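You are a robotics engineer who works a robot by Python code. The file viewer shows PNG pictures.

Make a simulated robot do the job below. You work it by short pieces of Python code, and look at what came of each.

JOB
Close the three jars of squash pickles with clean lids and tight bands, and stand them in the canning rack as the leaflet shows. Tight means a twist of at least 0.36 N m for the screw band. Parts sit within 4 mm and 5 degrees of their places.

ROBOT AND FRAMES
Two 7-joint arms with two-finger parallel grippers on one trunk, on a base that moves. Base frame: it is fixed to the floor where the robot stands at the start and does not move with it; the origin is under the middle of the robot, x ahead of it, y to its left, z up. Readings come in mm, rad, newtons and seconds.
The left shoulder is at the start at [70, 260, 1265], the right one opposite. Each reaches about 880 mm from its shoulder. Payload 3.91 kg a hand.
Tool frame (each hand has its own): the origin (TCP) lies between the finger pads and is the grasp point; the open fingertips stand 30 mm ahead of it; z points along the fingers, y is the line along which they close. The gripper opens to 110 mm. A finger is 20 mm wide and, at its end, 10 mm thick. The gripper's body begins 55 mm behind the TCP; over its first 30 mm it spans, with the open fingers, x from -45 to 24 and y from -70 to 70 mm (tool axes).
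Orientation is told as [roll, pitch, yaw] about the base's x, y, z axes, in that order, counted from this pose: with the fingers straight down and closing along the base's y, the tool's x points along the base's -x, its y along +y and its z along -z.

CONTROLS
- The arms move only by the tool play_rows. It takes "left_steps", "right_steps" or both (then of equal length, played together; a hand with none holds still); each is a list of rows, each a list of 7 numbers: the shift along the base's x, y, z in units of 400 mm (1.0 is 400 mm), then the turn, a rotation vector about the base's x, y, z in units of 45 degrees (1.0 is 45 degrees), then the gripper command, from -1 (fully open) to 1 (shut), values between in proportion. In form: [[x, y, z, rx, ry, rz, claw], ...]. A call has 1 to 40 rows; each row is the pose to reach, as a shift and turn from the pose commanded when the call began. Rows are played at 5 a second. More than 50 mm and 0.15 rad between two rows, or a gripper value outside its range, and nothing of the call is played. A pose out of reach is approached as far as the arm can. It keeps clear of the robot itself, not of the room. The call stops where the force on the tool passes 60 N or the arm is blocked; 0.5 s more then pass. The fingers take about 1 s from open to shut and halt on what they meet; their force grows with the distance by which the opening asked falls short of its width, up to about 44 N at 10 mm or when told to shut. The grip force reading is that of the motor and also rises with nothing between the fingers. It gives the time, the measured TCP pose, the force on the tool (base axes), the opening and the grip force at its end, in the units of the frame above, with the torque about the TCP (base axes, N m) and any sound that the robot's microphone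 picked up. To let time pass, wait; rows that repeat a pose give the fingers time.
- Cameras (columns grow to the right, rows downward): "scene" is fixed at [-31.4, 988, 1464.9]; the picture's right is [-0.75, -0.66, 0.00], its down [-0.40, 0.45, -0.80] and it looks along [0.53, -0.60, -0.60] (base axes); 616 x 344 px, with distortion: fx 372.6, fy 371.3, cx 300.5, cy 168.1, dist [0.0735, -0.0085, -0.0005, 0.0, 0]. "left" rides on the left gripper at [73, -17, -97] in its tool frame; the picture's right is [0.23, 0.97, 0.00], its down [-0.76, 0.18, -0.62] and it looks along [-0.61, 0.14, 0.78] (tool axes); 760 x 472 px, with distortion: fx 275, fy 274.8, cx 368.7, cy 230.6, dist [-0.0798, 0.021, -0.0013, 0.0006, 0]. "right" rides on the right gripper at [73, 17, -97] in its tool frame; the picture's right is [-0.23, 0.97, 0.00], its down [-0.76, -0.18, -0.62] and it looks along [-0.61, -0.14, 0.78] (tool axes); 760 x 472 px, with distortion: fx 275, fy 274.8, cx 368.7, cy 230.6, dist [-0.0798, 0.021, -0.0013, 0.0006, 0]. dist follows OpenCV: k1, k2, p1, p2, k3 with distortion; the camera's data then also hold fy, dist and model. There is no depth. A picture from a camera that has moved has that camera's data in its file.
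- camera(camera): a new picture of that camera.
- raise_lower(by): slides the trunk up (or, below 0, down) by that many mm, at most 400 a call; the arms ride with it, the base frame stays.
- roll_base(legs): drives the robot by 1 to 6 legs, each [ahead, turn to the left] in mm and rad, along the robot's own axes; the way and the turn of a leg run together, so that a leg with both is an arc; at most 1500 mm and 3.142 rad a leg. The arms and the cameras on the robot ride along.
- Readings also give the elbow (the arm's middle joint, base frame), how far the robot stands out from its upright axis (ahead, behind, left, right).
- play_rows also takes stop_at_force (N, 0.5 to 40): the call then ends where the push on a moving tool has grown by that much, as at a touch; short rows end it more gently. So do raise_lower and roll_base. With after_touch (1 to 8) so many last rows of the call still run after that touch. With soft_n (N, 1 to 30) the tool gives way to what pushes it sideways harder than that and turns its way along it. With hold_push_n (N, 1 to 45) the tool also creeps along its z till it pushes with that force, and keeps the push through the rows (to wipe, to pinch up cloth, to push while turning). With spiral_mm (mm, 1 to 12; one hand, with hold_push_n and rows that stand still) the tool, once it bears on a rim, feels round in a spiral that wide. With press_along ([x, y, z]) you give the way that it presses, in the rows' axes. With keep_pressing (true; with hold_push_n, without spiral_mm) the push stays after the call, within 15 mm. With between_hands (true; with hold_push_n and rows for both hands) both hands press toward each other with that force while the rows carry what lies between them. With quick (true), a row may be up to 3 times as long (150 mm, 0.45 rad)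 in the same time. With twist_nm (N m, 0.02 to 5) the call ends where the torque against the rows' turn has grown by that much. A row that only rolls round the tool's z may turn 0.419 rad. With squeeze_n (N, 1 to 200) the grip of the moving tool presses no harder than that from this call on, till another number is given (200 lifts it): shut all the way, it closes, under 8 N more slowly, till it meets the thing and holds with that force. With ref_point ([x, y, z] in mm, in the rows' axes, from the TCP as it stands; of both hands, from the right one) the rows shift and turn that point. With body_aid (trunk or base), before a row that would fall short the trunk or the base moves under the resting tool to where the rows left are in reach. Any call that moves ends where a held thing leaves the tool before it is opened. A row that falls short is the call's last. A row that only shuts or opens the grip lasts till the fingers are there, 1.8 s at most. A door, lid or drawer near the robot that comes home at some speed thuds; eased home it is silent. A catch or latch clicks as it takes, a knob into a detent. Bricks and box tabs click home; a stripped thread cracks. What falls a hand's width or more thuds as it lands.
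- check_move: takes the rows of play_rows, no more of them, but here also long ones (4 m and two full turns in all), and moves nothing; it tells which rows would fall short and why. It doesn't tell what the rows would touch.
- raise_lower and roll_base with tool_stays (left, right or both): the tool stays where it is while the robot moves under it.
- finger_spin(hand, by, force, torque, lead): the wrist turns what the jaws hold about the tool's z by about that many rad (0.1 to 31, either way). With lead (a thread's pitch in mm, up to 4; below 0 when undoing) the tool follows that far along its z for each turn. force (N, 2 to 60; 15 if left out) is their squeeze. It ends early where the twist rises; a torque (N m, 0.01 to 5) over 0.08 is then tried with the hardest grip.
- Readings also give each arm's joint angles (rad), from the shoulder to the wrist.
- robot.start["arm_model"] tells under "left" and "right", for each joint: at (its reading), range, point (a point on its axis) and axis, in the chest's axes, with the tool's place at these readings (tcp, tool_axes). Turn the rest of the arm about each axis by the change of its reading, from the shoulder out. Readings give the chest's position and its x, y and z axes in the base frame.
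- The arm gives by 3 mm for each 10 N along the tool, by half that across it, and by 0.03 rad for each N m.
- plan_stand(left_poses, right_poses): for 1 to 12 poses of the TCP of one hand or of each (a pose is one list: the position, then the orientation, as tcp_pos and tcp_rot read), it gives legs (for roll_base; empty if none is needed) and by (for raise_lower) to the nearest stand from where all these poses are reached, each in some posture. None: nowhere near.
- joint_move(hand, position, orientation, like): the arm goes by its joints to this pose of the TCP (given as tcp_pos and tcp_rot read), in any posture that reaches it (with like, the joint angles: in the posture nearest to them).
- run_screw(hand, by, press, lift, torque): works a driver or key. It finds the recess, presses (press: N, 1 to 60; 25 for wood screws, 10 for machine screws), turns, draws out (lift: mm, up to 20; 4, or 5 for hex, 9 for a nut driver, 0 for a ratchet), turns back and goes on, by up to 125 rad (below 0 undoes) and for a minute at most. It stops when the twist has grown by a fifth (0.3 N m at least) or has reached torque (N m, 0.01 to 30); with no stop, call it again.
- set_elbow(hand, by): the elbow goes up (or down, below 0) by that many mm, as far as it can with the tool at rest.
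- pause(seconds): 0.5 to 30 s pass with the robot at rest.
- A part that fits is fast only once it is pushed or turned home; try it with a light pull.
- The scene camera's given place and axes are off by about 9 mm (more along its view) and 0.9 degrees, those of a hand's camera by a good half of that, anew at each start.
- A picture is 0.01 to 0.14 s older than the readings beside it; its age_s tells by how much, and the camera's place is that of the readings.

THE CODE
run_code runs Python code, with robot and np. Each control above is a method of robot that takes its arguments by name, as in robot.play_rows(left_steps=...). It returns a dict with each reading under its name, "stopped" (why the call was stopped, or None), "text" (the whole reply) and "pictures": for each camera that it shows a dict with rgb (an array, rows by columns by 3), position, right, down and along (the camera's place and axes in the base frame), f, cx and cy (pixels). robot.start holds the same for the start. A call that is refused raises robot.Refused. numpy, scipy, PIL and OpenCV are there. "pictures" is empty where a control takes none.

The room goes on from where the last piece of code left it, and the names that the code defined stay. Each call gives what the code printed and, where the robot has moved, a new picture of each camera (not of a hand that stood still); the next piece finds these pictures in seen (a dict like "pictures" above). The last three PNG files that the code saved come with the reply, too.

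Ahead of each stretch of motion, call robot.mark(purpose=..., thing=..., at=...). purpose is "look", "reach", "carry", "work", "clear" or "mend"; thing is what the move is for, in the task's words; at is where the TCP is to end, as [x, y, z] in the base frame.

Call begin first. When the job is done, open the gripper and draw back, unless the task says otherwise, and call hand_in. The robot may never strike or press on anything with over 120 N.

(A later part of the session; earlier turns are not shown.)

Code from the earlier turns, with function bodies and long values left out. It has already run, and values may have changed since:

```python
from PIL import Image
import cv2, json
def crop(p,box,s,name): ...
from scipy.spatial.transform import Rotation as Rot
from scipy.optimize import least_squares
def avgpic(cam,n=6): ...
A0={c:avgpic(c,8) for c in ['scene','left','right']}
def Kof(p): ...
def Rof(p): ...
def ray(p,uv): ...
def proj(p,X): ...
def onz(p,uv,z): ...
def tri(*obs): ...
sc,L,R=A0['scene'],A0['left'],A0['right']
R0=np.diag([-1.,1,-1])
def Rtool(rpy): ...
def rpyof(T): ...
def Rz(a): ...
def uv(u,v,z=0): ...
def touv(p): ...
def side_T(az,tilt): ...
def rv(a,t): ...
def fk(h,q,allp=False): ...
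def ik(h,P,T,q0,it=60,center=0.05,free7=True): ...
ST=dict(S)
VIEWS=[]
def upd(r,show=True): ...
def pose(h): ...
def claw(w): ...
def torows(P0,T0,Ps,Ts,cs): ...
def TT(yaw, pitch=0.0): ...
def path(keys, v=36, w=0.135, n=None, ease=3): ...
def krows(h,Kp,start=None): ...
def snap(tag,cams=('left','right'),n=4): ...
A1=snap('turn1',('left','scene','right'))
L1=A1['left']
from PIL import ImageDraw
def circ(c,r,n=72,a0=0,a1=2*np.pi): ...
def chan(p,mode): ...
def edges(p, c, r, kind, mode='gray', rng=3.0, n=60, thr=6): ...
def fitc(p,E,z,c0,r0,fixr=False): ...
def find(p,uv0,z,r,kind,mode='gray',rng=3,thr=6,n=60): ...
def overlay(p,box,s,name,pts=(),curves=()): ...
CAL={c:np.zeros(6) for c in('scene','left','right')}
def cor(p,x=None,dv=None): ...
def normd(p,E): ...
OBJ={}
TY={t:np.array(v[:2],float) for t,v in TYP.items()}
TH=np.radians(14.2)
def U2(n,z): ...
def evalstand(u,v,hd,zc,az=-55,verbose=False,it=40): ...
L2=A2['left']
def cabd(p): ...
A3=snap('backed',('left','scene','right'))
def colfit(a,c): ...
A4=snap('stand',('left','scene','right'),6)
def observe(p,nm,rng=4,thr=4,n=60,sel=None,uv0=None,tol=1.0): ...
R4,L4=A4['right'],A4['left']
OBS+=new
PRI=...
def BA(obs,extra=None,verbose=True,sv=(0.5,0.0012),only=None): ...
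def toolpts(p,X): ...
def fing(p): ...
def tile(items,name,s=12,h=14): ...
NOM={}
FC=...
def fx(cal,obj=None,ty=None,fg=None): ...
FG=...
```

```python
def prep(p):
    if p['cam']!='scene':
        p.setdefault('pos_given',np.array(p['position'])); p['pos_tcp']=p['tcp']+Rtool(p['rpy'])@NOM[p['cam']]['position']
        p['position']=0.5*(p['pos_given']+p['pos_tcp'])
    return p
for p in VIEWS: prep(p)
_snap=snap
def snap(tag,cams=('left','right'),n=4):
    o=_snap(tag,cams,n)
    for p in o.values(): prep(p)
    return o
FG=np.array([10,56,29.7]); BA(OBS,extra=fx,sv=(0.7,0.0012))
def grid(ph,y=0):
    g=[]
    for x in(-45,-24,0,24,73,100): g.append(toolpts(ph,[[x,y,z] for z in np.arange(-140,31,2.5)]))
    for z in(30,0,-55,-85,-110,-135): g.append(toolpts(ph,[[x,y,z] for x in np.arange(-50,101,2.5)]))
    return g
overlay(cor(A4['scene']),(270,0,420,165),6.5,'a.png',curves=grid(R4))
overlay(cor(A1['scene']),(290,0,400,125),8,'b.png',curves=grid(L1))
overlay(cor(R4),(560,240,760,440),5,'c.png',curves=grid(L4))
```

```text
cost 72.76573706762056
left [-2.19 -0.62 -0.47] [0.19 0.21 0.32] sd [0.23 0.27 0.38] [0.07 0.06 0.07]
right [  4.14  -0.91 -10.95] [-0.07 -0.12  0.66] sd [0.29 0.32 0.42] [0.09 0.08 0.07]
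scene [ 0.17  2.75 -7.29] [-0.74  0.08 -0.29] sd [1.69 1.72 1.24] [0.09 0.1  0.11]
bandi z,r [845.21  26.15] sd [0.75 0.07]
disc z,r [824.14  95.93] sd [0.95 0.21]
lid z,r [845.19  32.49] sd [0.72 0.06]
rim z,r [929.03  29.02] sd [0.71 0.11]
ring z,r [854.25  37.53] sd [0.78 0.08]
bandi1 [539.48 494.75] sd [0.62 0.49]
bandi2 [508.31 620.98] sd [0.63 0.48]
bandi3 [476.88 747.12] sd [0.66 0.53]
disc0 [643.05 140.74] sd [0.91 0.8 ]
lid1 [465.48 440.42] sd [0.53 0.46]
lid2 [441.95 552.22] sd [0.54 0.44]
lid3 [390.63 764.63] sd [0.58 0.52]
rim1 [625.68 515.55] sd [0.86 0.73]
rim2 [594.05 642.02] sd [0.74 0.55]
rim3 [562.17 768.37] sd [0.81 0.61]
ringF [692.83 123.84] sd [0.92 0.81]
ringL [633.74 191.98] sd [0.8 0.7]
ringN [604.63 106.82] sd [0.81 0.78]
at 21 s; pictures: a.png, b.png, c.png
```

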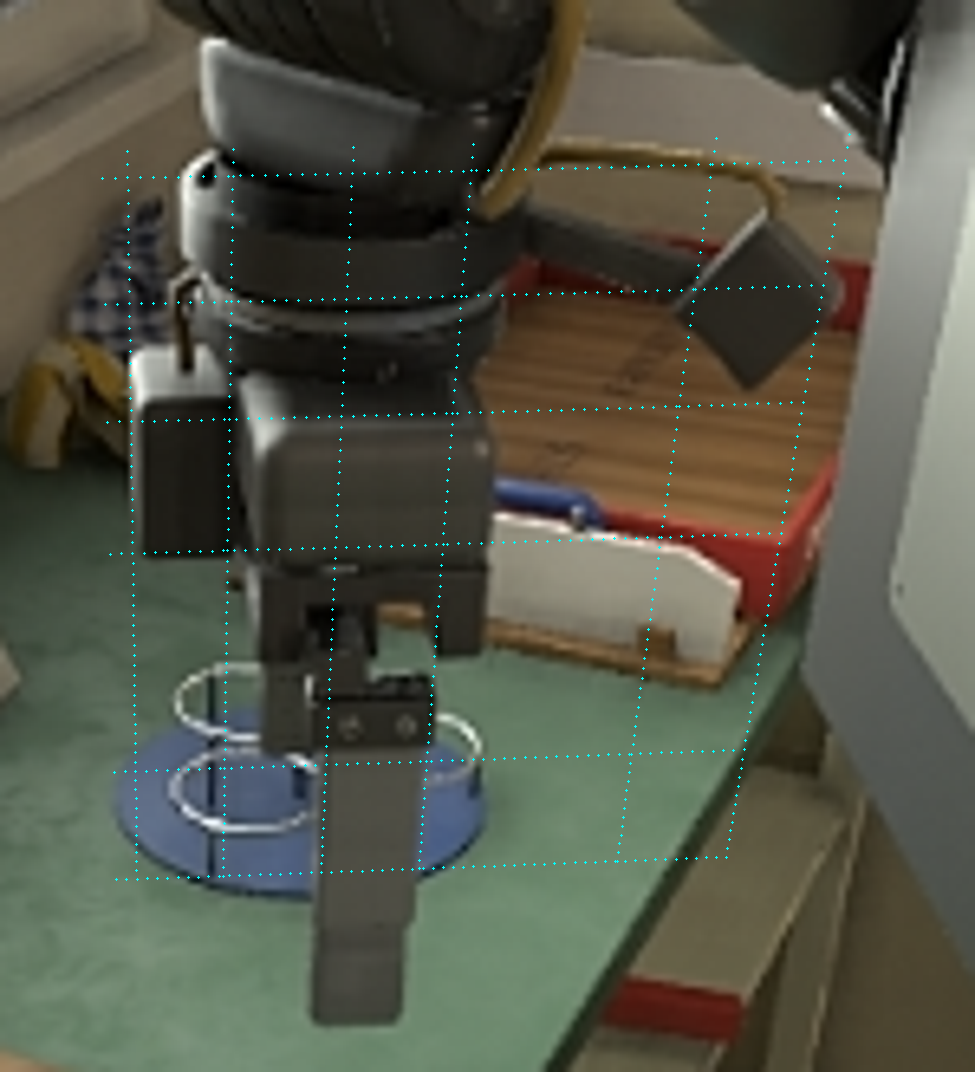

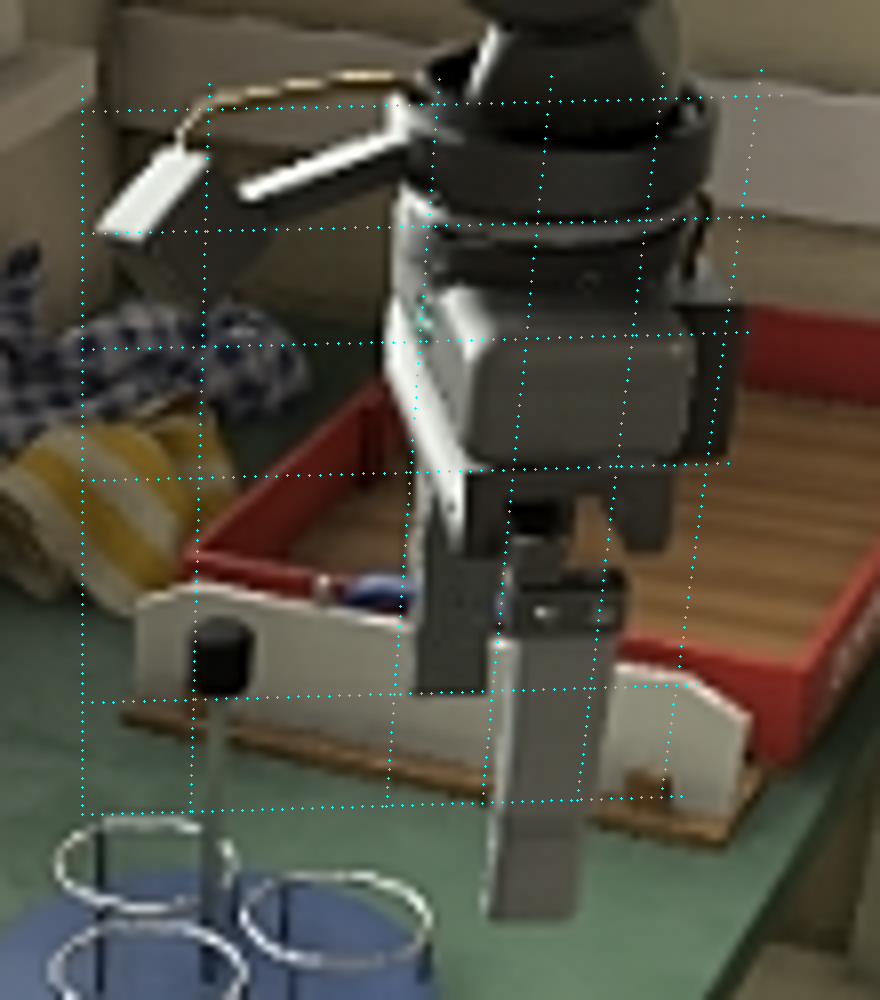

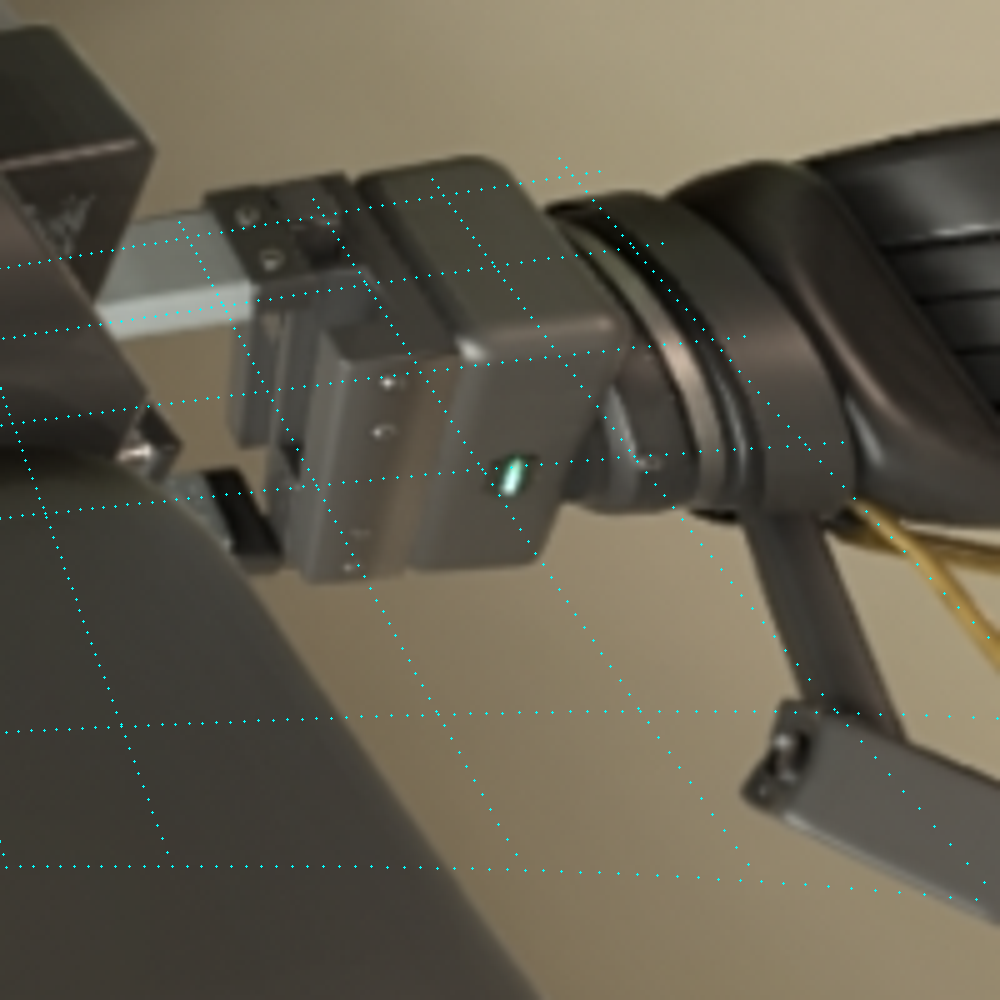

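```python
rad=np.radians
KEY={'left':np.array([*ST['left_tcp_pos'],rad(-255+45.8),rad(80),-1.]),'right':np.array([*ST['right_tcp_pos'],0.799,0,-1.])}
def cur(h):
    P,T=pose(h); k=KEY[h].copy(); k[:3]=P
    y=np.arctan2(-T[0,1],T[1,1]); k[3]+=(y-k[3]+np.pi)%(2*np.pi)-np.pi
    zz=Rz(-k[3])@T[:,2]; k[4]=np.arctan2(-zz[0],-zz[2]); return k
def plan(left=None,right=None,v=36,w=0.135,n=None,ease=3,hold=0):
    spec={h:k for h,k in(('left',left),('right',right)) if k is not None}
    Kp={h:path([cur(h)]+list(k),v,w,n,ease) for h,k in spec.items()}
    N=max(len(k) for k in Kp.values())
    Kp={h:path([cur(h)]+list(k),v,w,N,ease) for h,k in spec.items()}
    if hold: Kp={h:np.r_[k,np.repeat(k[-1:],hold,0)] for h,k in Kp.items()}
    return Kp
def steps(Kp): return {h+'_steps':krows(h,k) for h,k in Kp.items()}
def chk(Kp): 
    t=robot.check_move(**steps(Kp))['text']; print(len(next(iter(Kp.values()))),'rows:',t); return 'every row is in reach' in t
def go(Kp,show=True,**kw):
    r=upd(robot.play_rows(**steps(Kp),**kw),show)
    for h,k in Kp.items():
        KEY[h]=k[-1].copy()
        if show: print('  err',h,pose(h)[0]-k[-1][:3],np.degrees(Rot.from_matrix(pose(h)[1]@TT(*k[-1][3:5]).T).as_rotvec()))
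    return r
def sim(Kp,every=3):
    c=np.array(ST['chest position']); Rc=np.array(ST['chest axes']).T
    for h,K in Kp.items():
        q=np.array(ST[h+'_joint angles'])
        for i,k in enumerate(K):
            q,e,er,m=ik(h,Rc.T@(k[:3]-c),Rc.T@TT(k[3],k[4]),q,it=16,center=0.03)
            if i%every==0 or i==len(K)-1: print(h,i,k[:3].round(),q,'e %.1f'%e,'elbow uv',touv(Rc@fk(h,q,True)[2][3]+c).round())
print(cur('left'),cur('right'))
AZ=TH+rad(-55); YL=AZ-np.pi
Kp=plan(left=[[455,930,965,YL,rad(80),claw(92)]],right=[[*(0.15*np.array(ST['right_tcp_pos'][:2])+0.85*OBJ['lid3']),1000,rad(8),0,claw(88)],[*OBJ['lid3'],920,rad(2),0,claw(84)]])
chk(Kp); sim(Kp)
```

```text
[ 324.6   927.9  1099.4    -3.66    1.4    -1.  ] [ 271.9  597.1 1179.6    0.8   -0.    -1. ]
12 rows: every row is in reach
left 0 [ 329.  928. 1095.] [ 1.12  0.98 -1.23  1.63 -0.38  0.63 -2.02] e 0.0 elbow uv [ 108.  944. 1174.]
left 3 [ 362.  929. 1061.] [ 1.12  0.86 -1.27  1.46 -0.42  0.7  -2.12] e 0.0 elbow uv [ 152.  933. 1157.]
left 6 [ 404.  929. 1018.] [ 1.14  0.69 -1.34  1.2  -0.46  0.83 -2.24] e 0.0 elbow uv [ 211.  911. 1143.]
left 9 [443. 930. 977.] [ 1.17  0.49 -1.46  0.85 -0.47  1.02 -2.34] e 0.0 elbow uv [ 278.  873. 1135.]
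left 11 [455. 930. 965.] [ 1.18  0.41 -1.51  0.7  -0.46  1.11 -2.36] e 0.0 elbow uv [ 303.  855. 1133.]
right 0 [ 277.  604. 1174.] [ 2.22 -0.07 -1.59  2.06 -1.17  0.53 -2.44] e 0.0 elbow uv [ 579.  340. 1493.]
right 3 [ 316.  659. 1119.] [ 2.14 -0.11 -1.81  1.88 -1.1   0.44 -2.38] e 0.0 elbow uv [ 587.  362. 1461.]
right 6 [ 358.  719. 1040.] [ 1.95 -0.18 -1.96  1.6  -1.1   0.36 -2.36] e 0.0 elbow uv [ 600.  395. 1390.]
right 9 [386. 758. 950.] [ 1.71 -0.24 -2.04  1.28 -1.12  0.27 -2.42] e 0.0 elbow uv [ 600.  421. 1303.]
right 11 [391. 765. 920.] [ 1.62 -0.25 -2.02  1.18 -1.15  0.22 -2.48] e 0.0 elbow uv [ 597.  425. 1271.]
at 21 s; pictures: scene
```

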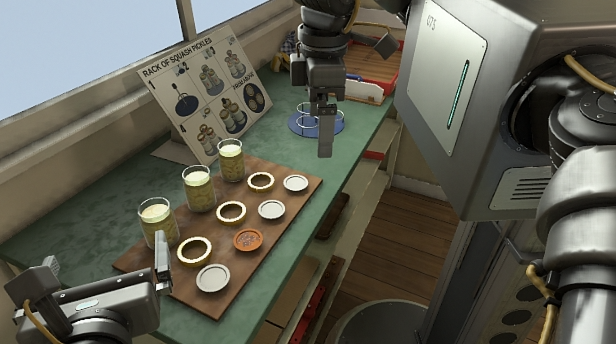

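```python
robot.mark(purpose='reach',thing='clean lid',at=[*OBJ['lid3'].round(1).tolist(),869])
go(Kp)
A5=snap('lid3a',('left','right'),4)
def allc(): return [circ(U2(n,TY[n[:-1]][0]),TY[n[:-1]][1],40) for n in OBJ]
overlay(cor(A5['right']),(130,20,630,330),3,'a.png',curves=allc()+fing(A5['right']))
overlay(cor(A5['left']),(230,60,630,330),3.5,'b.png',curves=allc())
```

```text
t 24.5 stopped: None
  left [456.5, 931.0, 965.9] [0.011, 1.395, 2.438] F [0.7, -0.6, -0.6] T [0.0, -0.01, 0.01] w 92.0 g 0.1 q [ 1.19  0.41 -1.56  0.72 -0.36  1.12 -2.28]
  right [389.4, 764.6, 920.8] [0.0, -0.004, 0.03] F [0.0, -0.1, 0.2] T [0.0, 0.01, -0.03] w 83.7 g 0.1 q [ 1.67 -0.27 -2.1   1.22 -1.07  0.27 -2.42]
   left joints allow a turn about the tool's z of: [1.745, -5.76] | right joints allow a turn about the tool's z of: [5.585, -0.873] | robot x, y, heading: [76.2, 350.4, 0.8] | chest position: [76.0, 347.7, 1266.4]
  err left [1.5 1.  0.9] [-0.04  0.13 -0.13]
  err right [-1.23 -0.03  0.8 ] [ 0.01 -0.23 -0.28]
at 24 s; pictures: scene, right, left, a.png, b.png
```

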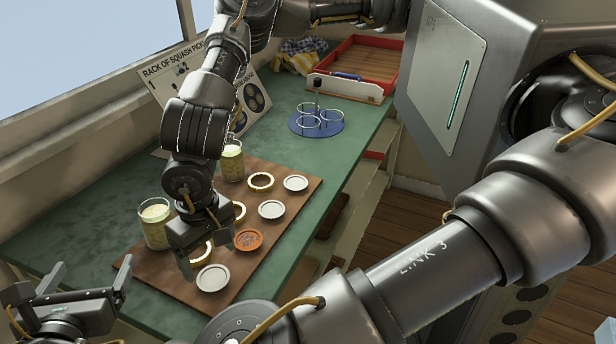

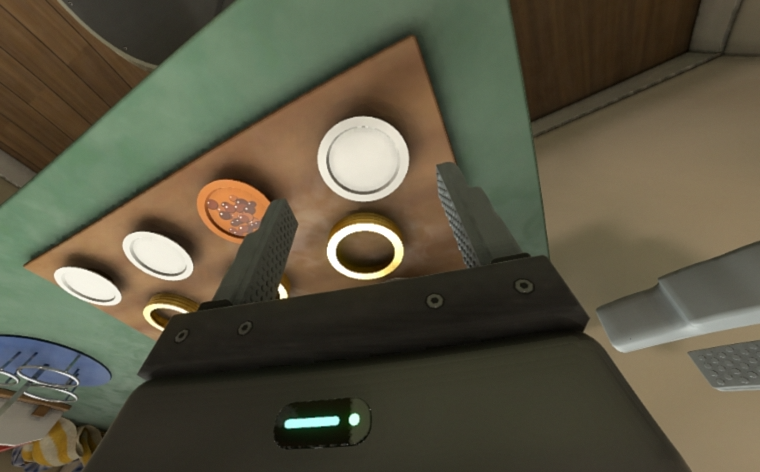

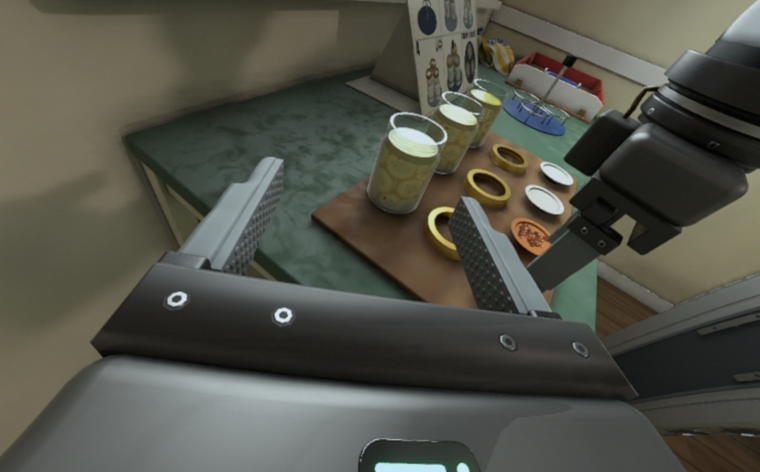

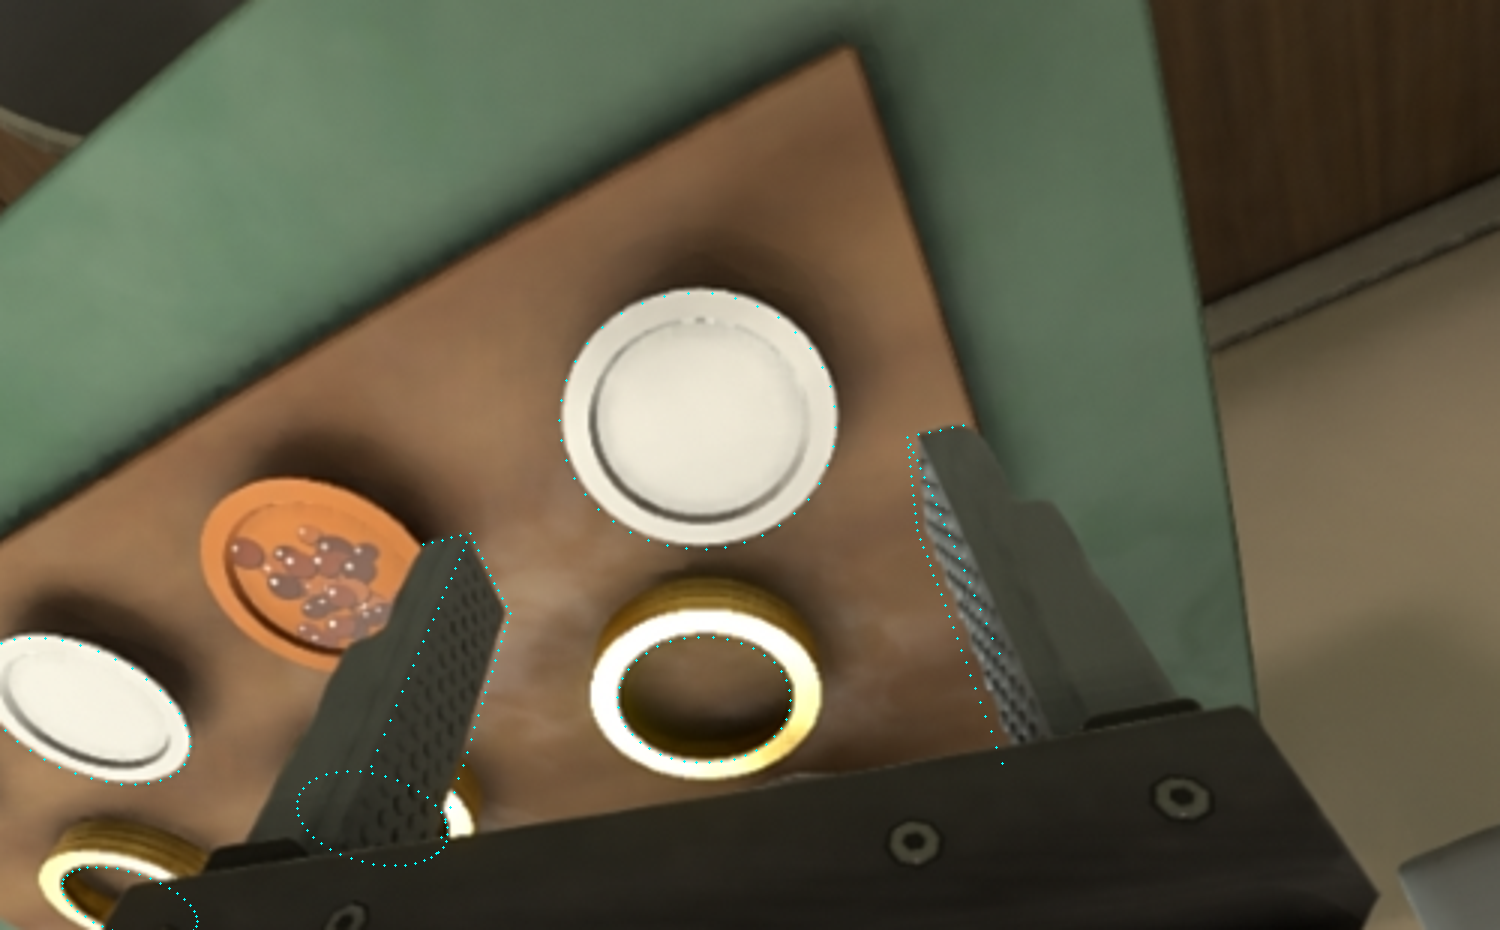

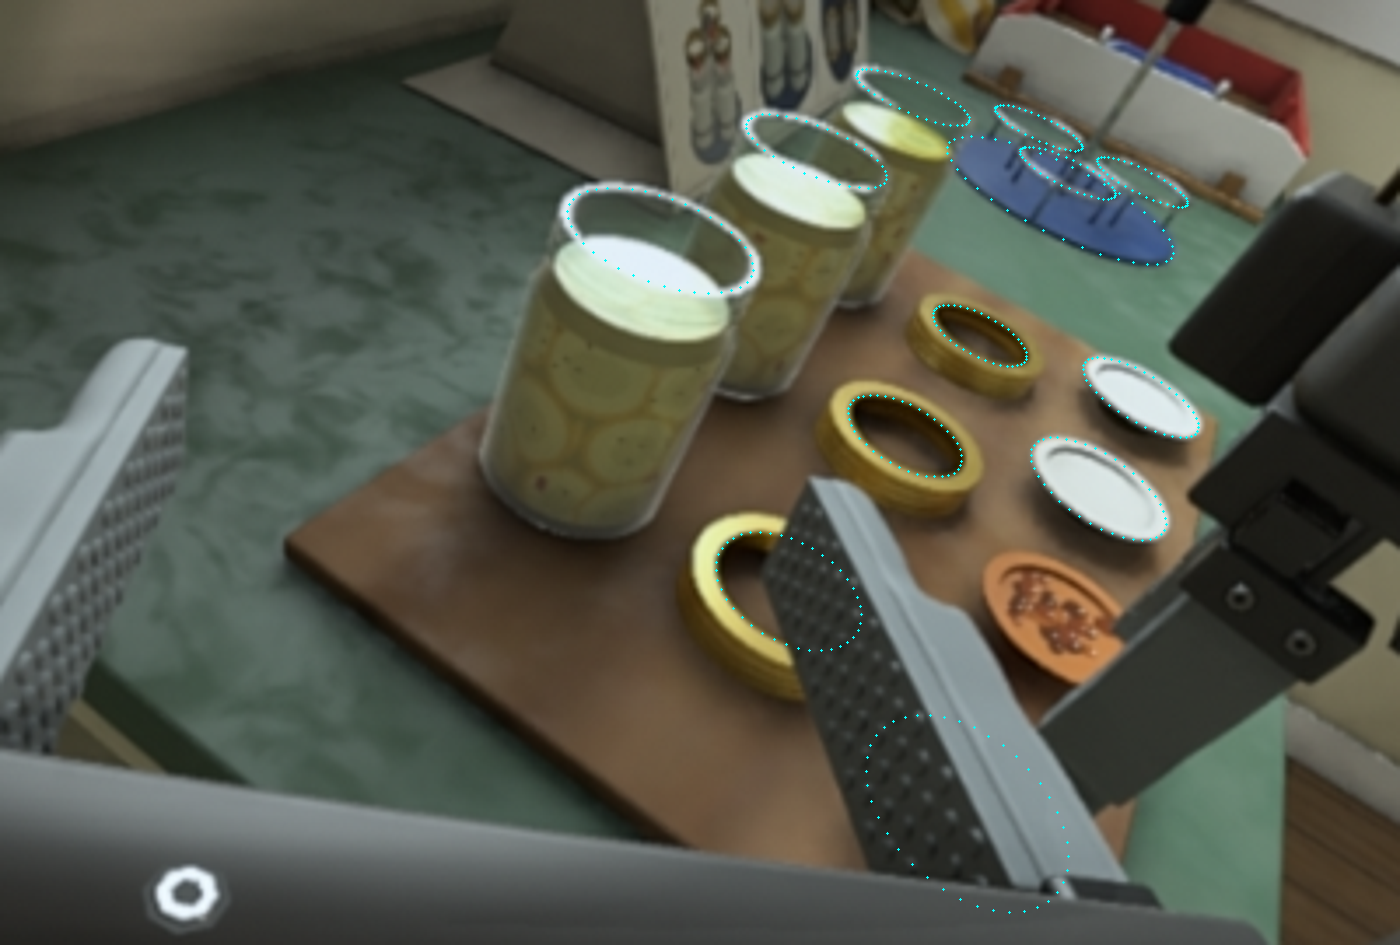

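```python
EST={}
def pose(h):
    if h in EST: return EST[h][0].copy(),EST[h][1].copy()
    return np.array(ST[h+'_tcp_pos'],float),Rtool(ST[h+'_tcp_rot'])
_upd=upd
def upd(r,show=True):
    EST.clear(); return _upd(r,show)
def setest(p):
    h=p['cam']; dv=p.get('dv',np.zeros(6)); Rc=Rof(p)
    T=Rc@Rot.from_rotvec(dv[3:]).as_matrix()@Rof(NOM[h]).T
    P=p['position']+Rc@dv[:3]-T@NOM[h]['position']
    EST[h]=(P,T); print('est',h,P,'vs reading',P-p['tcp'],'rpy deg',np.degrees(rpyof(T)))
R5,L5=A5['right'],A5['left']
new=[observe(R5,n,2.5) for n in('lid1','lid2','lid3','bandi3')]+[observe(L5,n,2) for n in('rim3','rim2','bandi2','bandi1','lid1','lid2')]
OBS+=new
BA(OBS,extra=fx,sv=(0.7,0.0012),verbose=10)
setest(R5);setest(L5)
crop(R5,(305,105,425,290),7,'a.png'); crop(L5,(500,140,590,260),9,'b.png')
```

```text
right lid3a lid1 d [-1.28  1.27] 60 med 0.23
right lid3a lid2 d [-1.19  1.11] 60 med 0.23
right lid3a lid3 d [-0.99  0.71] 60 med 0.28
right lid3a bandi3 d [-1.24  0.77] 60 med 0.31
left lid3a rim3 d [ 0.22 -1.21] 44 med 0.36
left lid3a rim2 d [ 0.88 -1.52] 47 med 0.40
left lid3a bandi2 d [-0.39 -1.27] 60 med 0.15
left lid3a bandi1 d [ 0.06 -2.47] 49 med 0.29
left lid3a lid1 d [-0.64 -2.12] 33 med 0.77
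left lid3a lid2 d [-0.59 -1.67] 48 med 0.54
cost 96.28274387371845
left [-2.2  -0.66 -0.44] [0.17 0.21 0.3 ] sd [0.22 0.24 0.37] [0.06 0.05 0.06]
right [  4.02  -0.73 -11.06] [-0.03 -0.08  0.66] sd [0.24 0.28 0.41] [0.08 0.06 0.06]
scene [ 0.31  2.62 -7.82] [-0.76  0.08 -0.32] sd [1.57 1.61 1.08] [0.09 0.09 0.1 ]
bandi z,r [845.22  26.21] sd [0.54 0.06]
disc z,r [824.    95.92] sd [0.81 0.19]
lid z,r [845.15  32.43] sd [0.53 0.05]
rim z,r [928.8   29.14] sd [0.5  0.09]
ring z,r [854.11  37.53] sd [0.64 0.07]
bandi1 [539.25 494.92] sd [0.47 0.43]
bandi2 [508.   621.21] sd [0.45 0.39]
bandi3 [476.52 747.43] sd [0.47 0.39]
disc0 [642.92 140.91] sd [0.81 0.7 ]
lid1 [465.23 440.54] sd [0.43 0.41]
lid2 [441.68 552.38] sd [0.41 0.37]
lid3 [390.33 764.9 ] sd [0.42 0.37]
rim1 [625.7  515.62] sd [0.66 0.64]
rim2 [594.1  642.29] sd [0.52 0.46]
rim3 [562.07 768.54] sd [0.52 0.47]
ringF [692.71 124.02] sd [0.8 0.7]
ringL [633.61 192.15] sd [0.69 0.61]
ringN [604.52 106.96] sd [0.71 0.68]
right lid3a lid1 60 rms 0.14 mean -0.02
right lid3a lid2 60 rms 0.13 mean -0.06
right lid3a lid3 60 rms 0.13 mean -0.11
right lid3a bandi3 60 rms 0.24 mean 0.21
left lid3a rim3 44 rms 0.14 mean 0.11
left lid3a rim2 47 rms 0.14 mean -0.02
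left lid3a bandi2 60 rms 0.09 mean -0.02
left lid3a bandi1 49 rms 0.14 mean -0.11
left lid3a lid1 33 rms 0.13 mean -0.00
left lid3a lid2 48 rms 0.14 mean 0.07
est right [389.34 765.02 921.5 ] vs reading [-0.06  0.42  0.7 ] rpy deg [ 0.03 -0.2   1.87]
est left [456.4  931.14 965.17] vs reading [-0.1   0.14 -0.73] rpy deg [  0.31  79.9  139.26]
at 24 s; pictures: a.png, b.png
```

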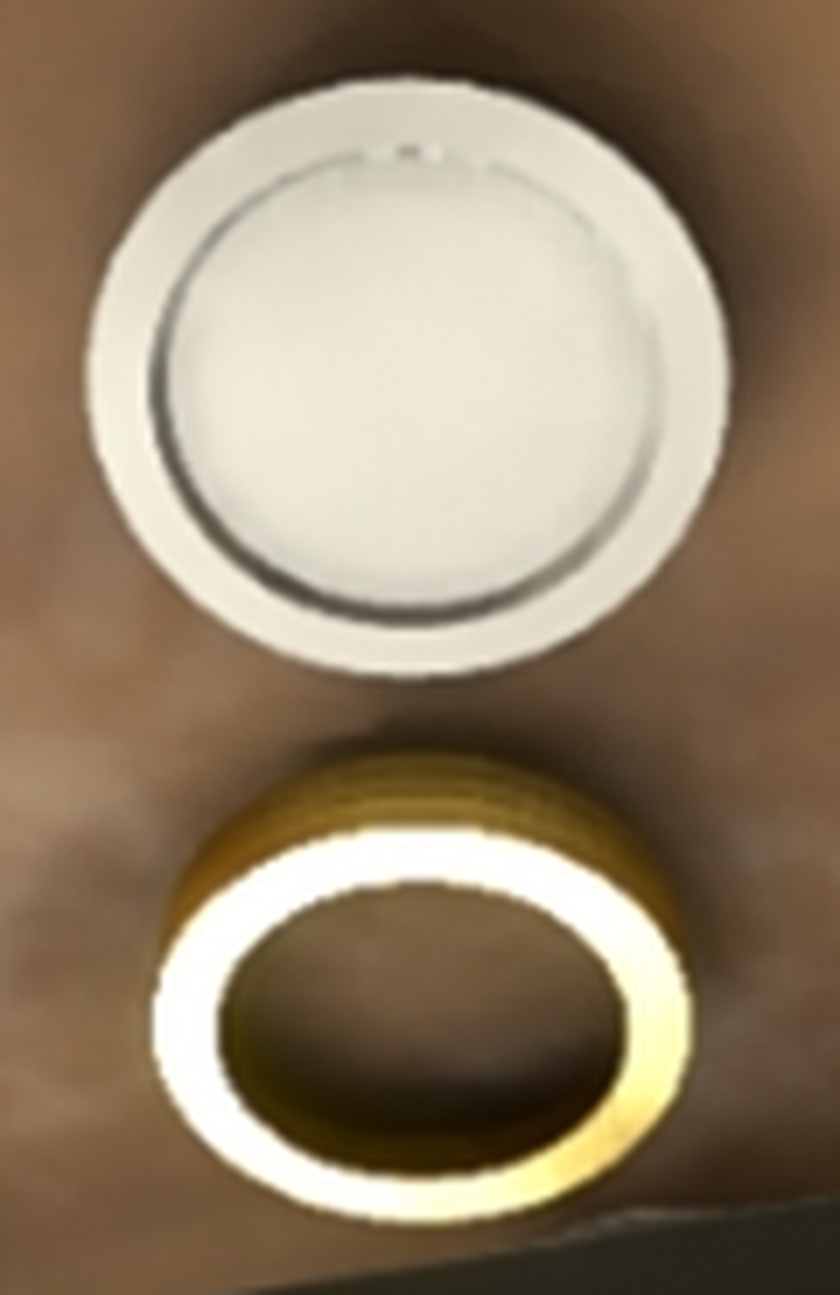

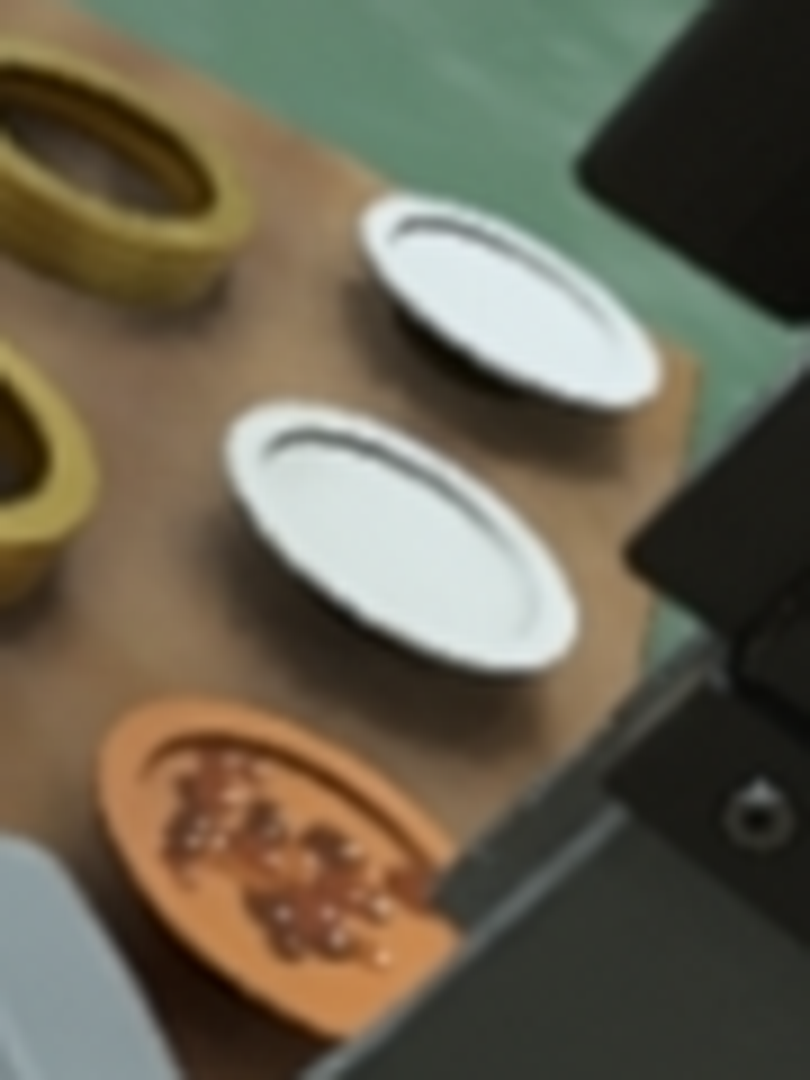

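```python
def addrows(Kp,**ends):
    # append rows; a hand without new rows holds its last pose
    n=max(len(v) for v in ends.values()); out={}
    for h,K in Kp.items():
        add=list(ends.get(h,[])); add=[np.array(a,float) for a in add]
        last=add[-1] if add else K[-1]
        out[h]=np.vstack([K]+add+[last]*(n-len(add)))
    return out
def shut(k,c=1.0): k=np.array(k,float); k[5]=c; return k
Kp=plan(right=[[*OBJ['lid3'],869,rad(2),0,claw(76)]],v=20,ease=2)
Kp=addrows(Kp,right=[Kp['right'][-1],shut(Kp['right'][-1])])
chk(Kp)
go(Kp,squeeze_n=12)
A6=snap('lid3g',('right',),4)
crop(A6['right'],(230,120,530,320),4.5,'a.png')
```

```text
7 rows: every row is in reach
t 27.5 stopped: None
  left [456.6, 930.9, 966.1] [0.01, 1.395, 2.438] F [0.3, 0.2, 0.3] T [-0.01, 0.0, 0.02] w 92.0 g 0.1 q [ 1.19  0.41 -1.56  0.72 -0.36  1.12 -2.28]
  right [390.7, 765.1, 867.7] [0.001, 0.005, 0.042] F [0.0, -0.2, -1.0] T [-0.02, 0.03, -0.04] w 63.1 g 10.2 q [ 1.56 -0.29 -2.17  1.13 -1.01  0.24 -2.46]
   right joints allow a turn about the tool's z of: [5.76, -0.873] | robot x, y, heading: [76.2, 350.4, 0.8] | chest position: [75.9, 347.6, 1266.4]
  err right [ 0.37  0.2  -1.3 ] [0.05 0.29 0.41]
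at 28 s; pictures: scene, right, a.png
```

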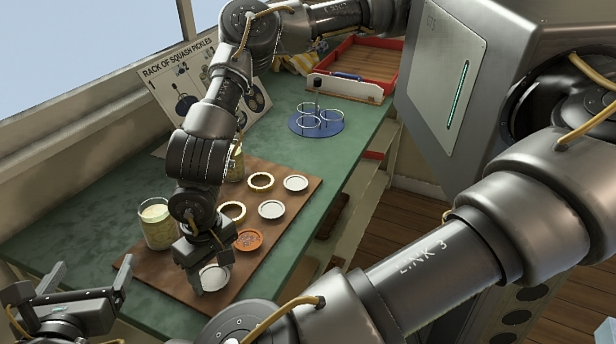

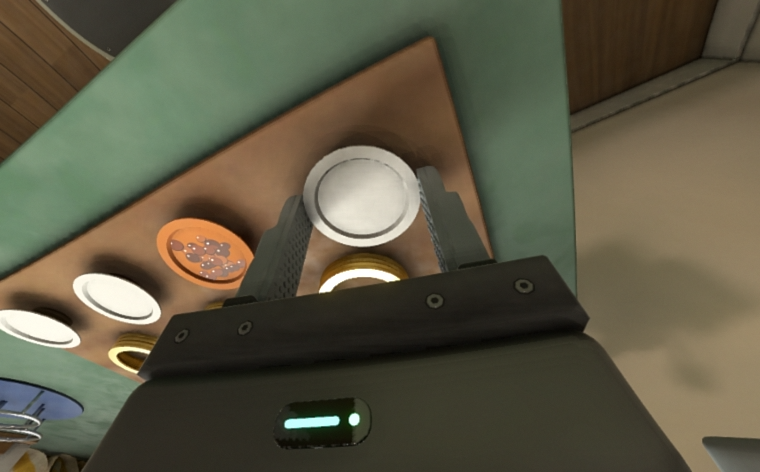

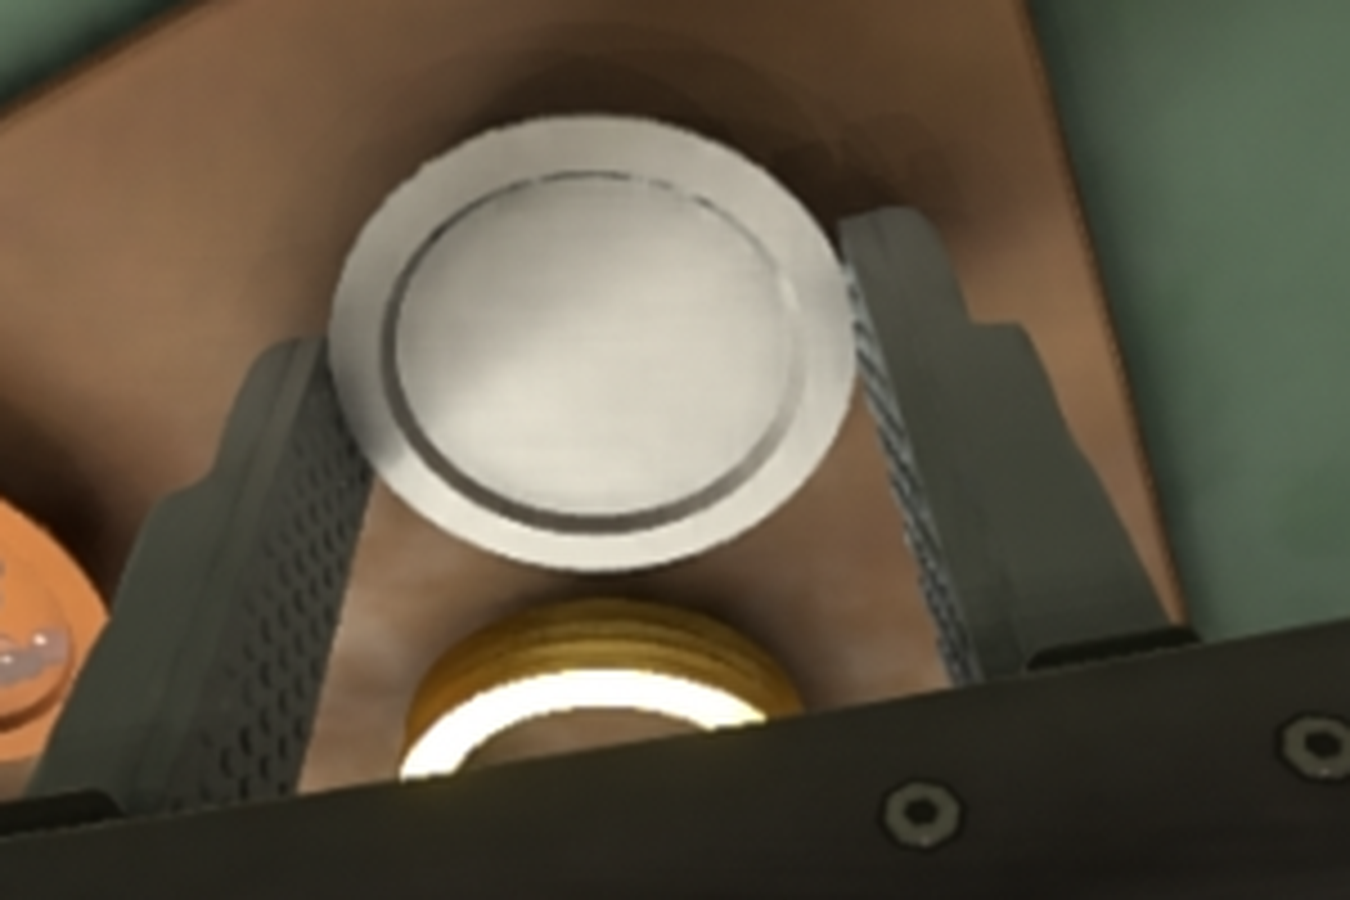

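```python
def toolcam(p):
    # the picture with its camera in a frame that is the tool's, flipped so that z is up (x to -tool x)
    q=cor(NOM[p['cam']]); o=dict(p); o['position']=R0@q['position']; o['right'],o['down'],o['along']=(R0@Rof(q)).T; return o
def inhand(p,r,z0,kind,mode,sel=None,rng=4,thr=4):
    q=toolcam(p); c=np.array([0,0,z0],float)
    for rg in(rng,rng*0.6,1.5):
        E=edges(q,c,r,kind,mode,rg,90,thr)
        if sel is not None: E=E[sel(E)]
        f=lambda x:np.linalg.norm(onz(q,E,x[2])[:,:2]-x[:2],axis=1)-r
        o=least_squares(f,c,loss='cauchy',f_scale=0.3); c=o.x
    print('in hand',c,len(E),'med %.2f'%np.median(np.abs(o.fun))); return c,E
c,E=inhand(A6['right'],32.3,-23,'out','blue')
J=OBJ['rim3'];Lp=OBJ['lid3']
Kp=plan(right=[[*(Lp+0.04*(J-Lp)),920,rad(2),0,1],[*(Lp+0.55*(J-Lp)),985,rad(-2),0,1],[*J,978,rad(-5),0,1]],v=30)
print(Kp['right'][:,:3].round()); chk(Kp)
robot.mark(purpose='carry',thing='clean lid',at=[*J.round(1).tolist(),953])
go(Kp)
A7=snap('lid3c',('right','left'),4)
overlay(cor(A7['right']),(230,90,530,300),4.5,'a.png',curves=allc())
overlay(cor(A7['left']),(340,50,500,220),7,'b.png',curves=allc())
```

```text
in hand [ -0.38  -0.07 -22.73] 89 med 0.10
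[[391. 765. 876.]
 [392. 765. 893.]
 [397. 765. 917.]
 [410. 765. 942.]
 [431. 766. 962.]
 [456. 766. 977.]
 [484. 767. 985.]
 [513. 767. 985.]
 [538. 768. 983.]
 [554. 768. 980.]
 [562. 769. 978.]]
11 rows: every row is in reach
t 30.3 stopped: None
  left [456.4, 930.9, 966.2] [0.01, 1.395, 2.436] F [-0.4, 0.0, -1.2] T [0.0, 0.0, 0.02] w 92.0 g 0.0 q [ 1.19  0.41 -1.56  0.72 -0.36  1.12 -2.28]
  right [561.3, 767.8, 977.7] [0.001, -0.003, -0.088] F [0.2, -0.8, 0.3] T [0.02, 0.0, 0.01] w 63.2 g 9.7 q [ 1.75 -0.13 -2.26  0.93 -1.07  0.55 -2.69]
   right joints allow a turn about the tool's z of: [5.934, -0.524] | robot x, y, heading: [76.2, 350.4, 0.8] | chest position: [75.6, 347.6, 1266.4]
  err right [-0.77 -0.74 -0.3 ] [ 0.04 -0.18 -0.04]
at 30 s; pictures: scene, right, a.png, b.png
```

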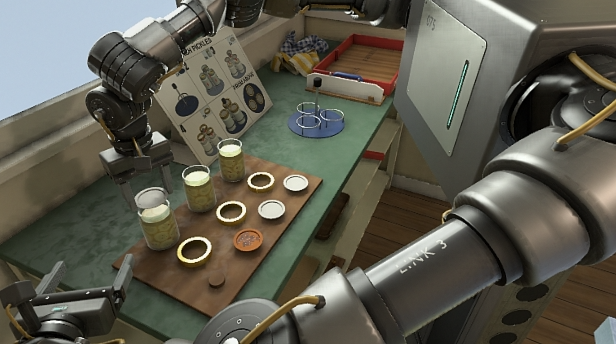

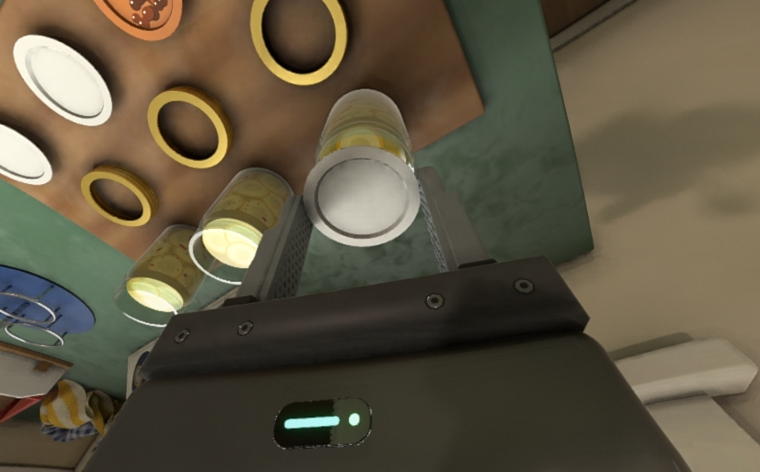

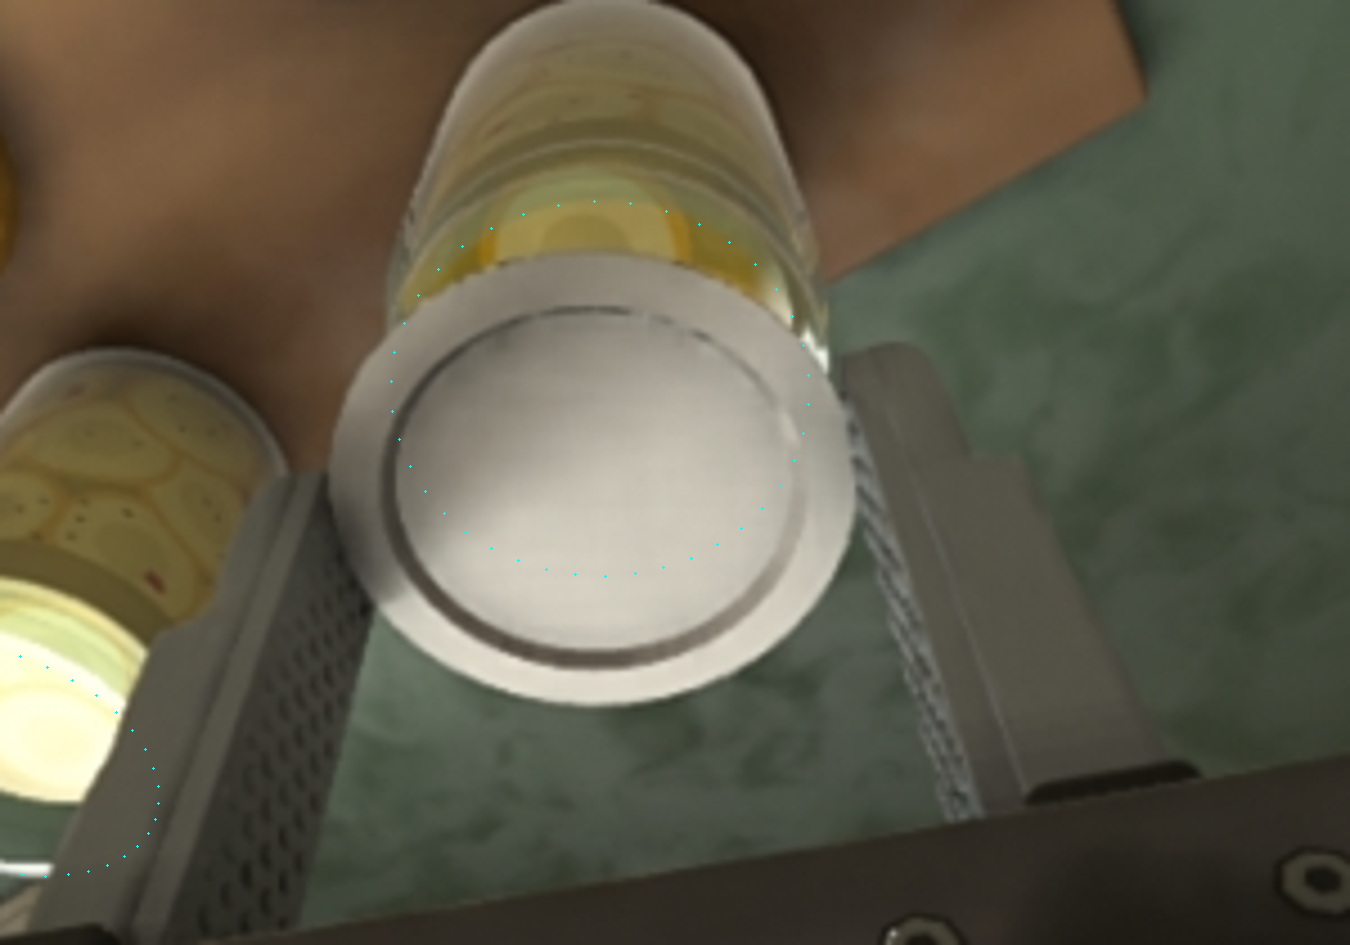

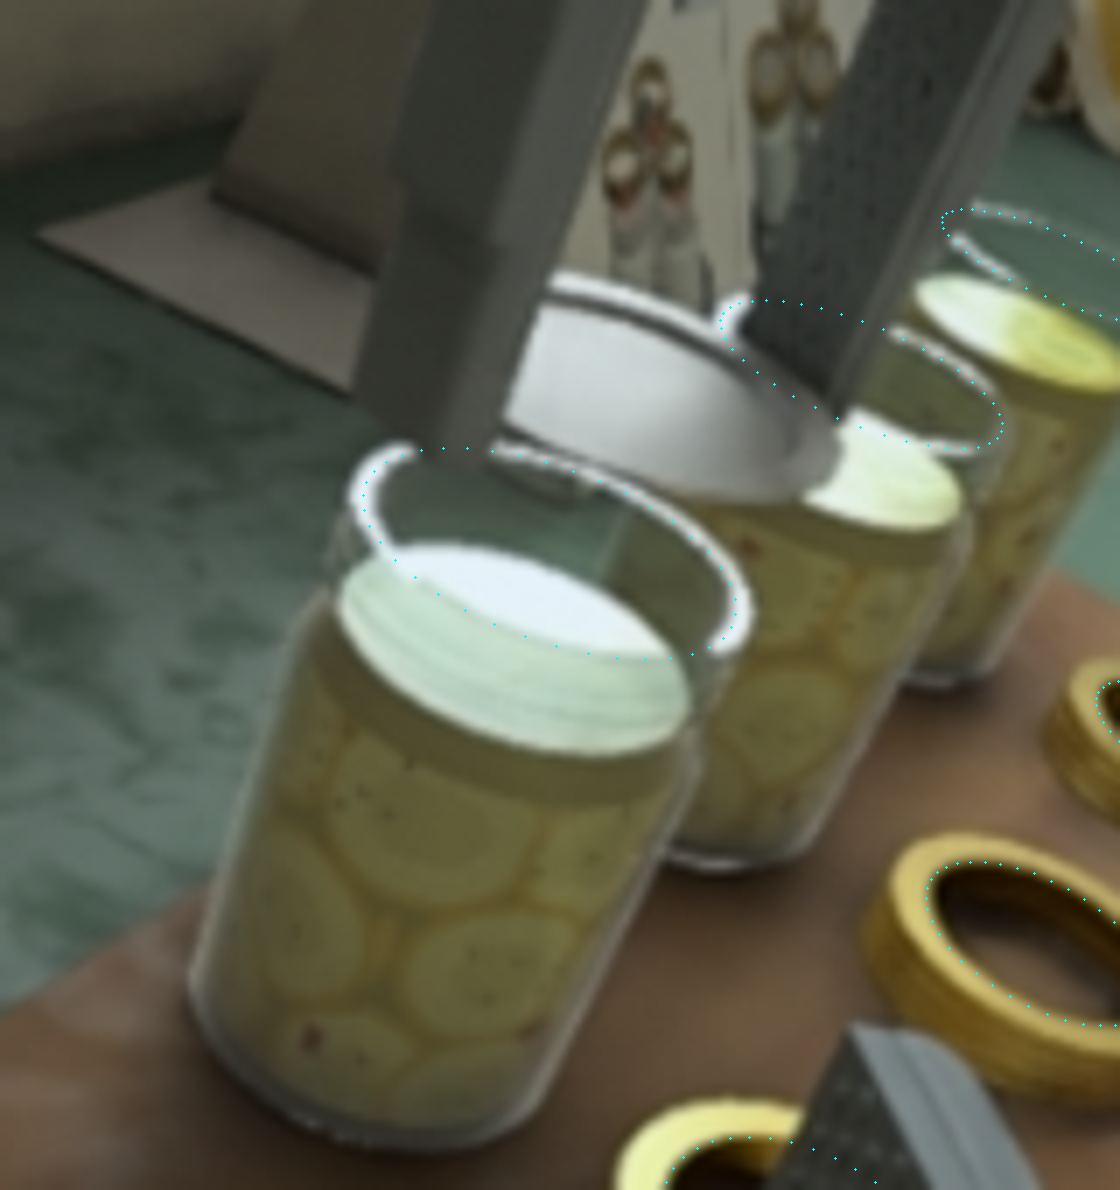

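```python
R7=A7['right']
new=[observe(R7,n,2.5) for n in('lid2','bandi1','bandi2','bandi3')]+[observe(R7,'rim2',2.5,sel=lambda E:(E[:,0]<232)&((E[:,0]<200)|(E[:,1]>272))),observe(R7,'rim1',2.5,sel=lambda E:(E[:,0]<165)&(E[:,1]>312))]
OBS+=new
BA(OBS,extra=fx,sv=(0.7,0.0012),verbose=6,only=['rim1','rim2','rim3','bandi3'])
setest(R7)
cl,E=inhand(R7,32.3,-23,'out','blue',sel=lambda E:E[:,1]>190)
c7=cor(R7,dv=R7['dv']); J=OBJ['rim3']
overlay(c7,(60,0,440,340),3.5,'a.png',[o[2] for o in new],curves=[circ([*J,831],33,60),circ([*J,900],33.5,60),circ([*J,929],30.7,60)])
```

```text
right lid3c lid2 d [-0.94  1.21] 60 med 0.11
right lid3c bandi1 d [-1.08  1.37] 60 med 0.27
right lid3c bandi2 d [-0.98  1.14] 60 med 0.41
right lid3c bandi3 d [-0.1   0.81] 37 med 0.12
right lid3c rim2 d [-2.16  0.51] 22 med 0.27
right lid3c rim1 d [-1.89  1.22] 15 med 0.02
cost 134.14776001563678
left [-2.17 -0.59 -0.43] [0.19 0.2  0.33] sd [0.22 0.24 0.36] [0.06 0.05 0.06]
right [  4.    -0.66 -11.03] [-0.02 -0.07  0.64] sd [0.22 0.26 0.39] [0.06 0.05 0.05]
scene [ 0.11  3.15 -7.7 ] [-0.74  0.09 -0.29] sd [1.52 1.57 1.05] [0.08 0.09 0.1 ]
bandi z,r [845.08  26.42] sd [0.5  0.05]
disc z,r [823.9   95.92] sd [0.79 0.18]
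lid z,r [845.07  32.43] sd [0.5  0.04]
rim z,r [928.86  29.22] sd [0.47 0.09]
ring z,r [854.01  37.53] sd [0.62 0.07]
bandi3 [476.78 747.6 ] sd [0.4  0.34]
rim1 [625.14 516.04] sd [0.56 0.55]
rim2 [593.38 642.41] sd [0.45 0.41]
rim3 [561.83 768.69] sd [0.48 0.43]
right lid3c lid2 60 rms 0.14 mean -0.03
right lid3c bandi1 60 rms 0.16 mean 0.09
right lid3c bandi2 60 rms 0.23 mean 0.22
right lid3c bandi3 37 rms 0.23 mean 0.17
right lid3c rim2 22 rms 0.33 mean 0.13
right lid3c rim1 15 rms 0.09 mean -0.01
est right [562.27 767.87 978.27] vs reading [0.97 0.07 0.57] rpy deg [-0.02 -0.16 -4.98]
in hand [  0.47  -0.31 -23.58] 52 med 0.06
at 30 s; pictures: a.png
```

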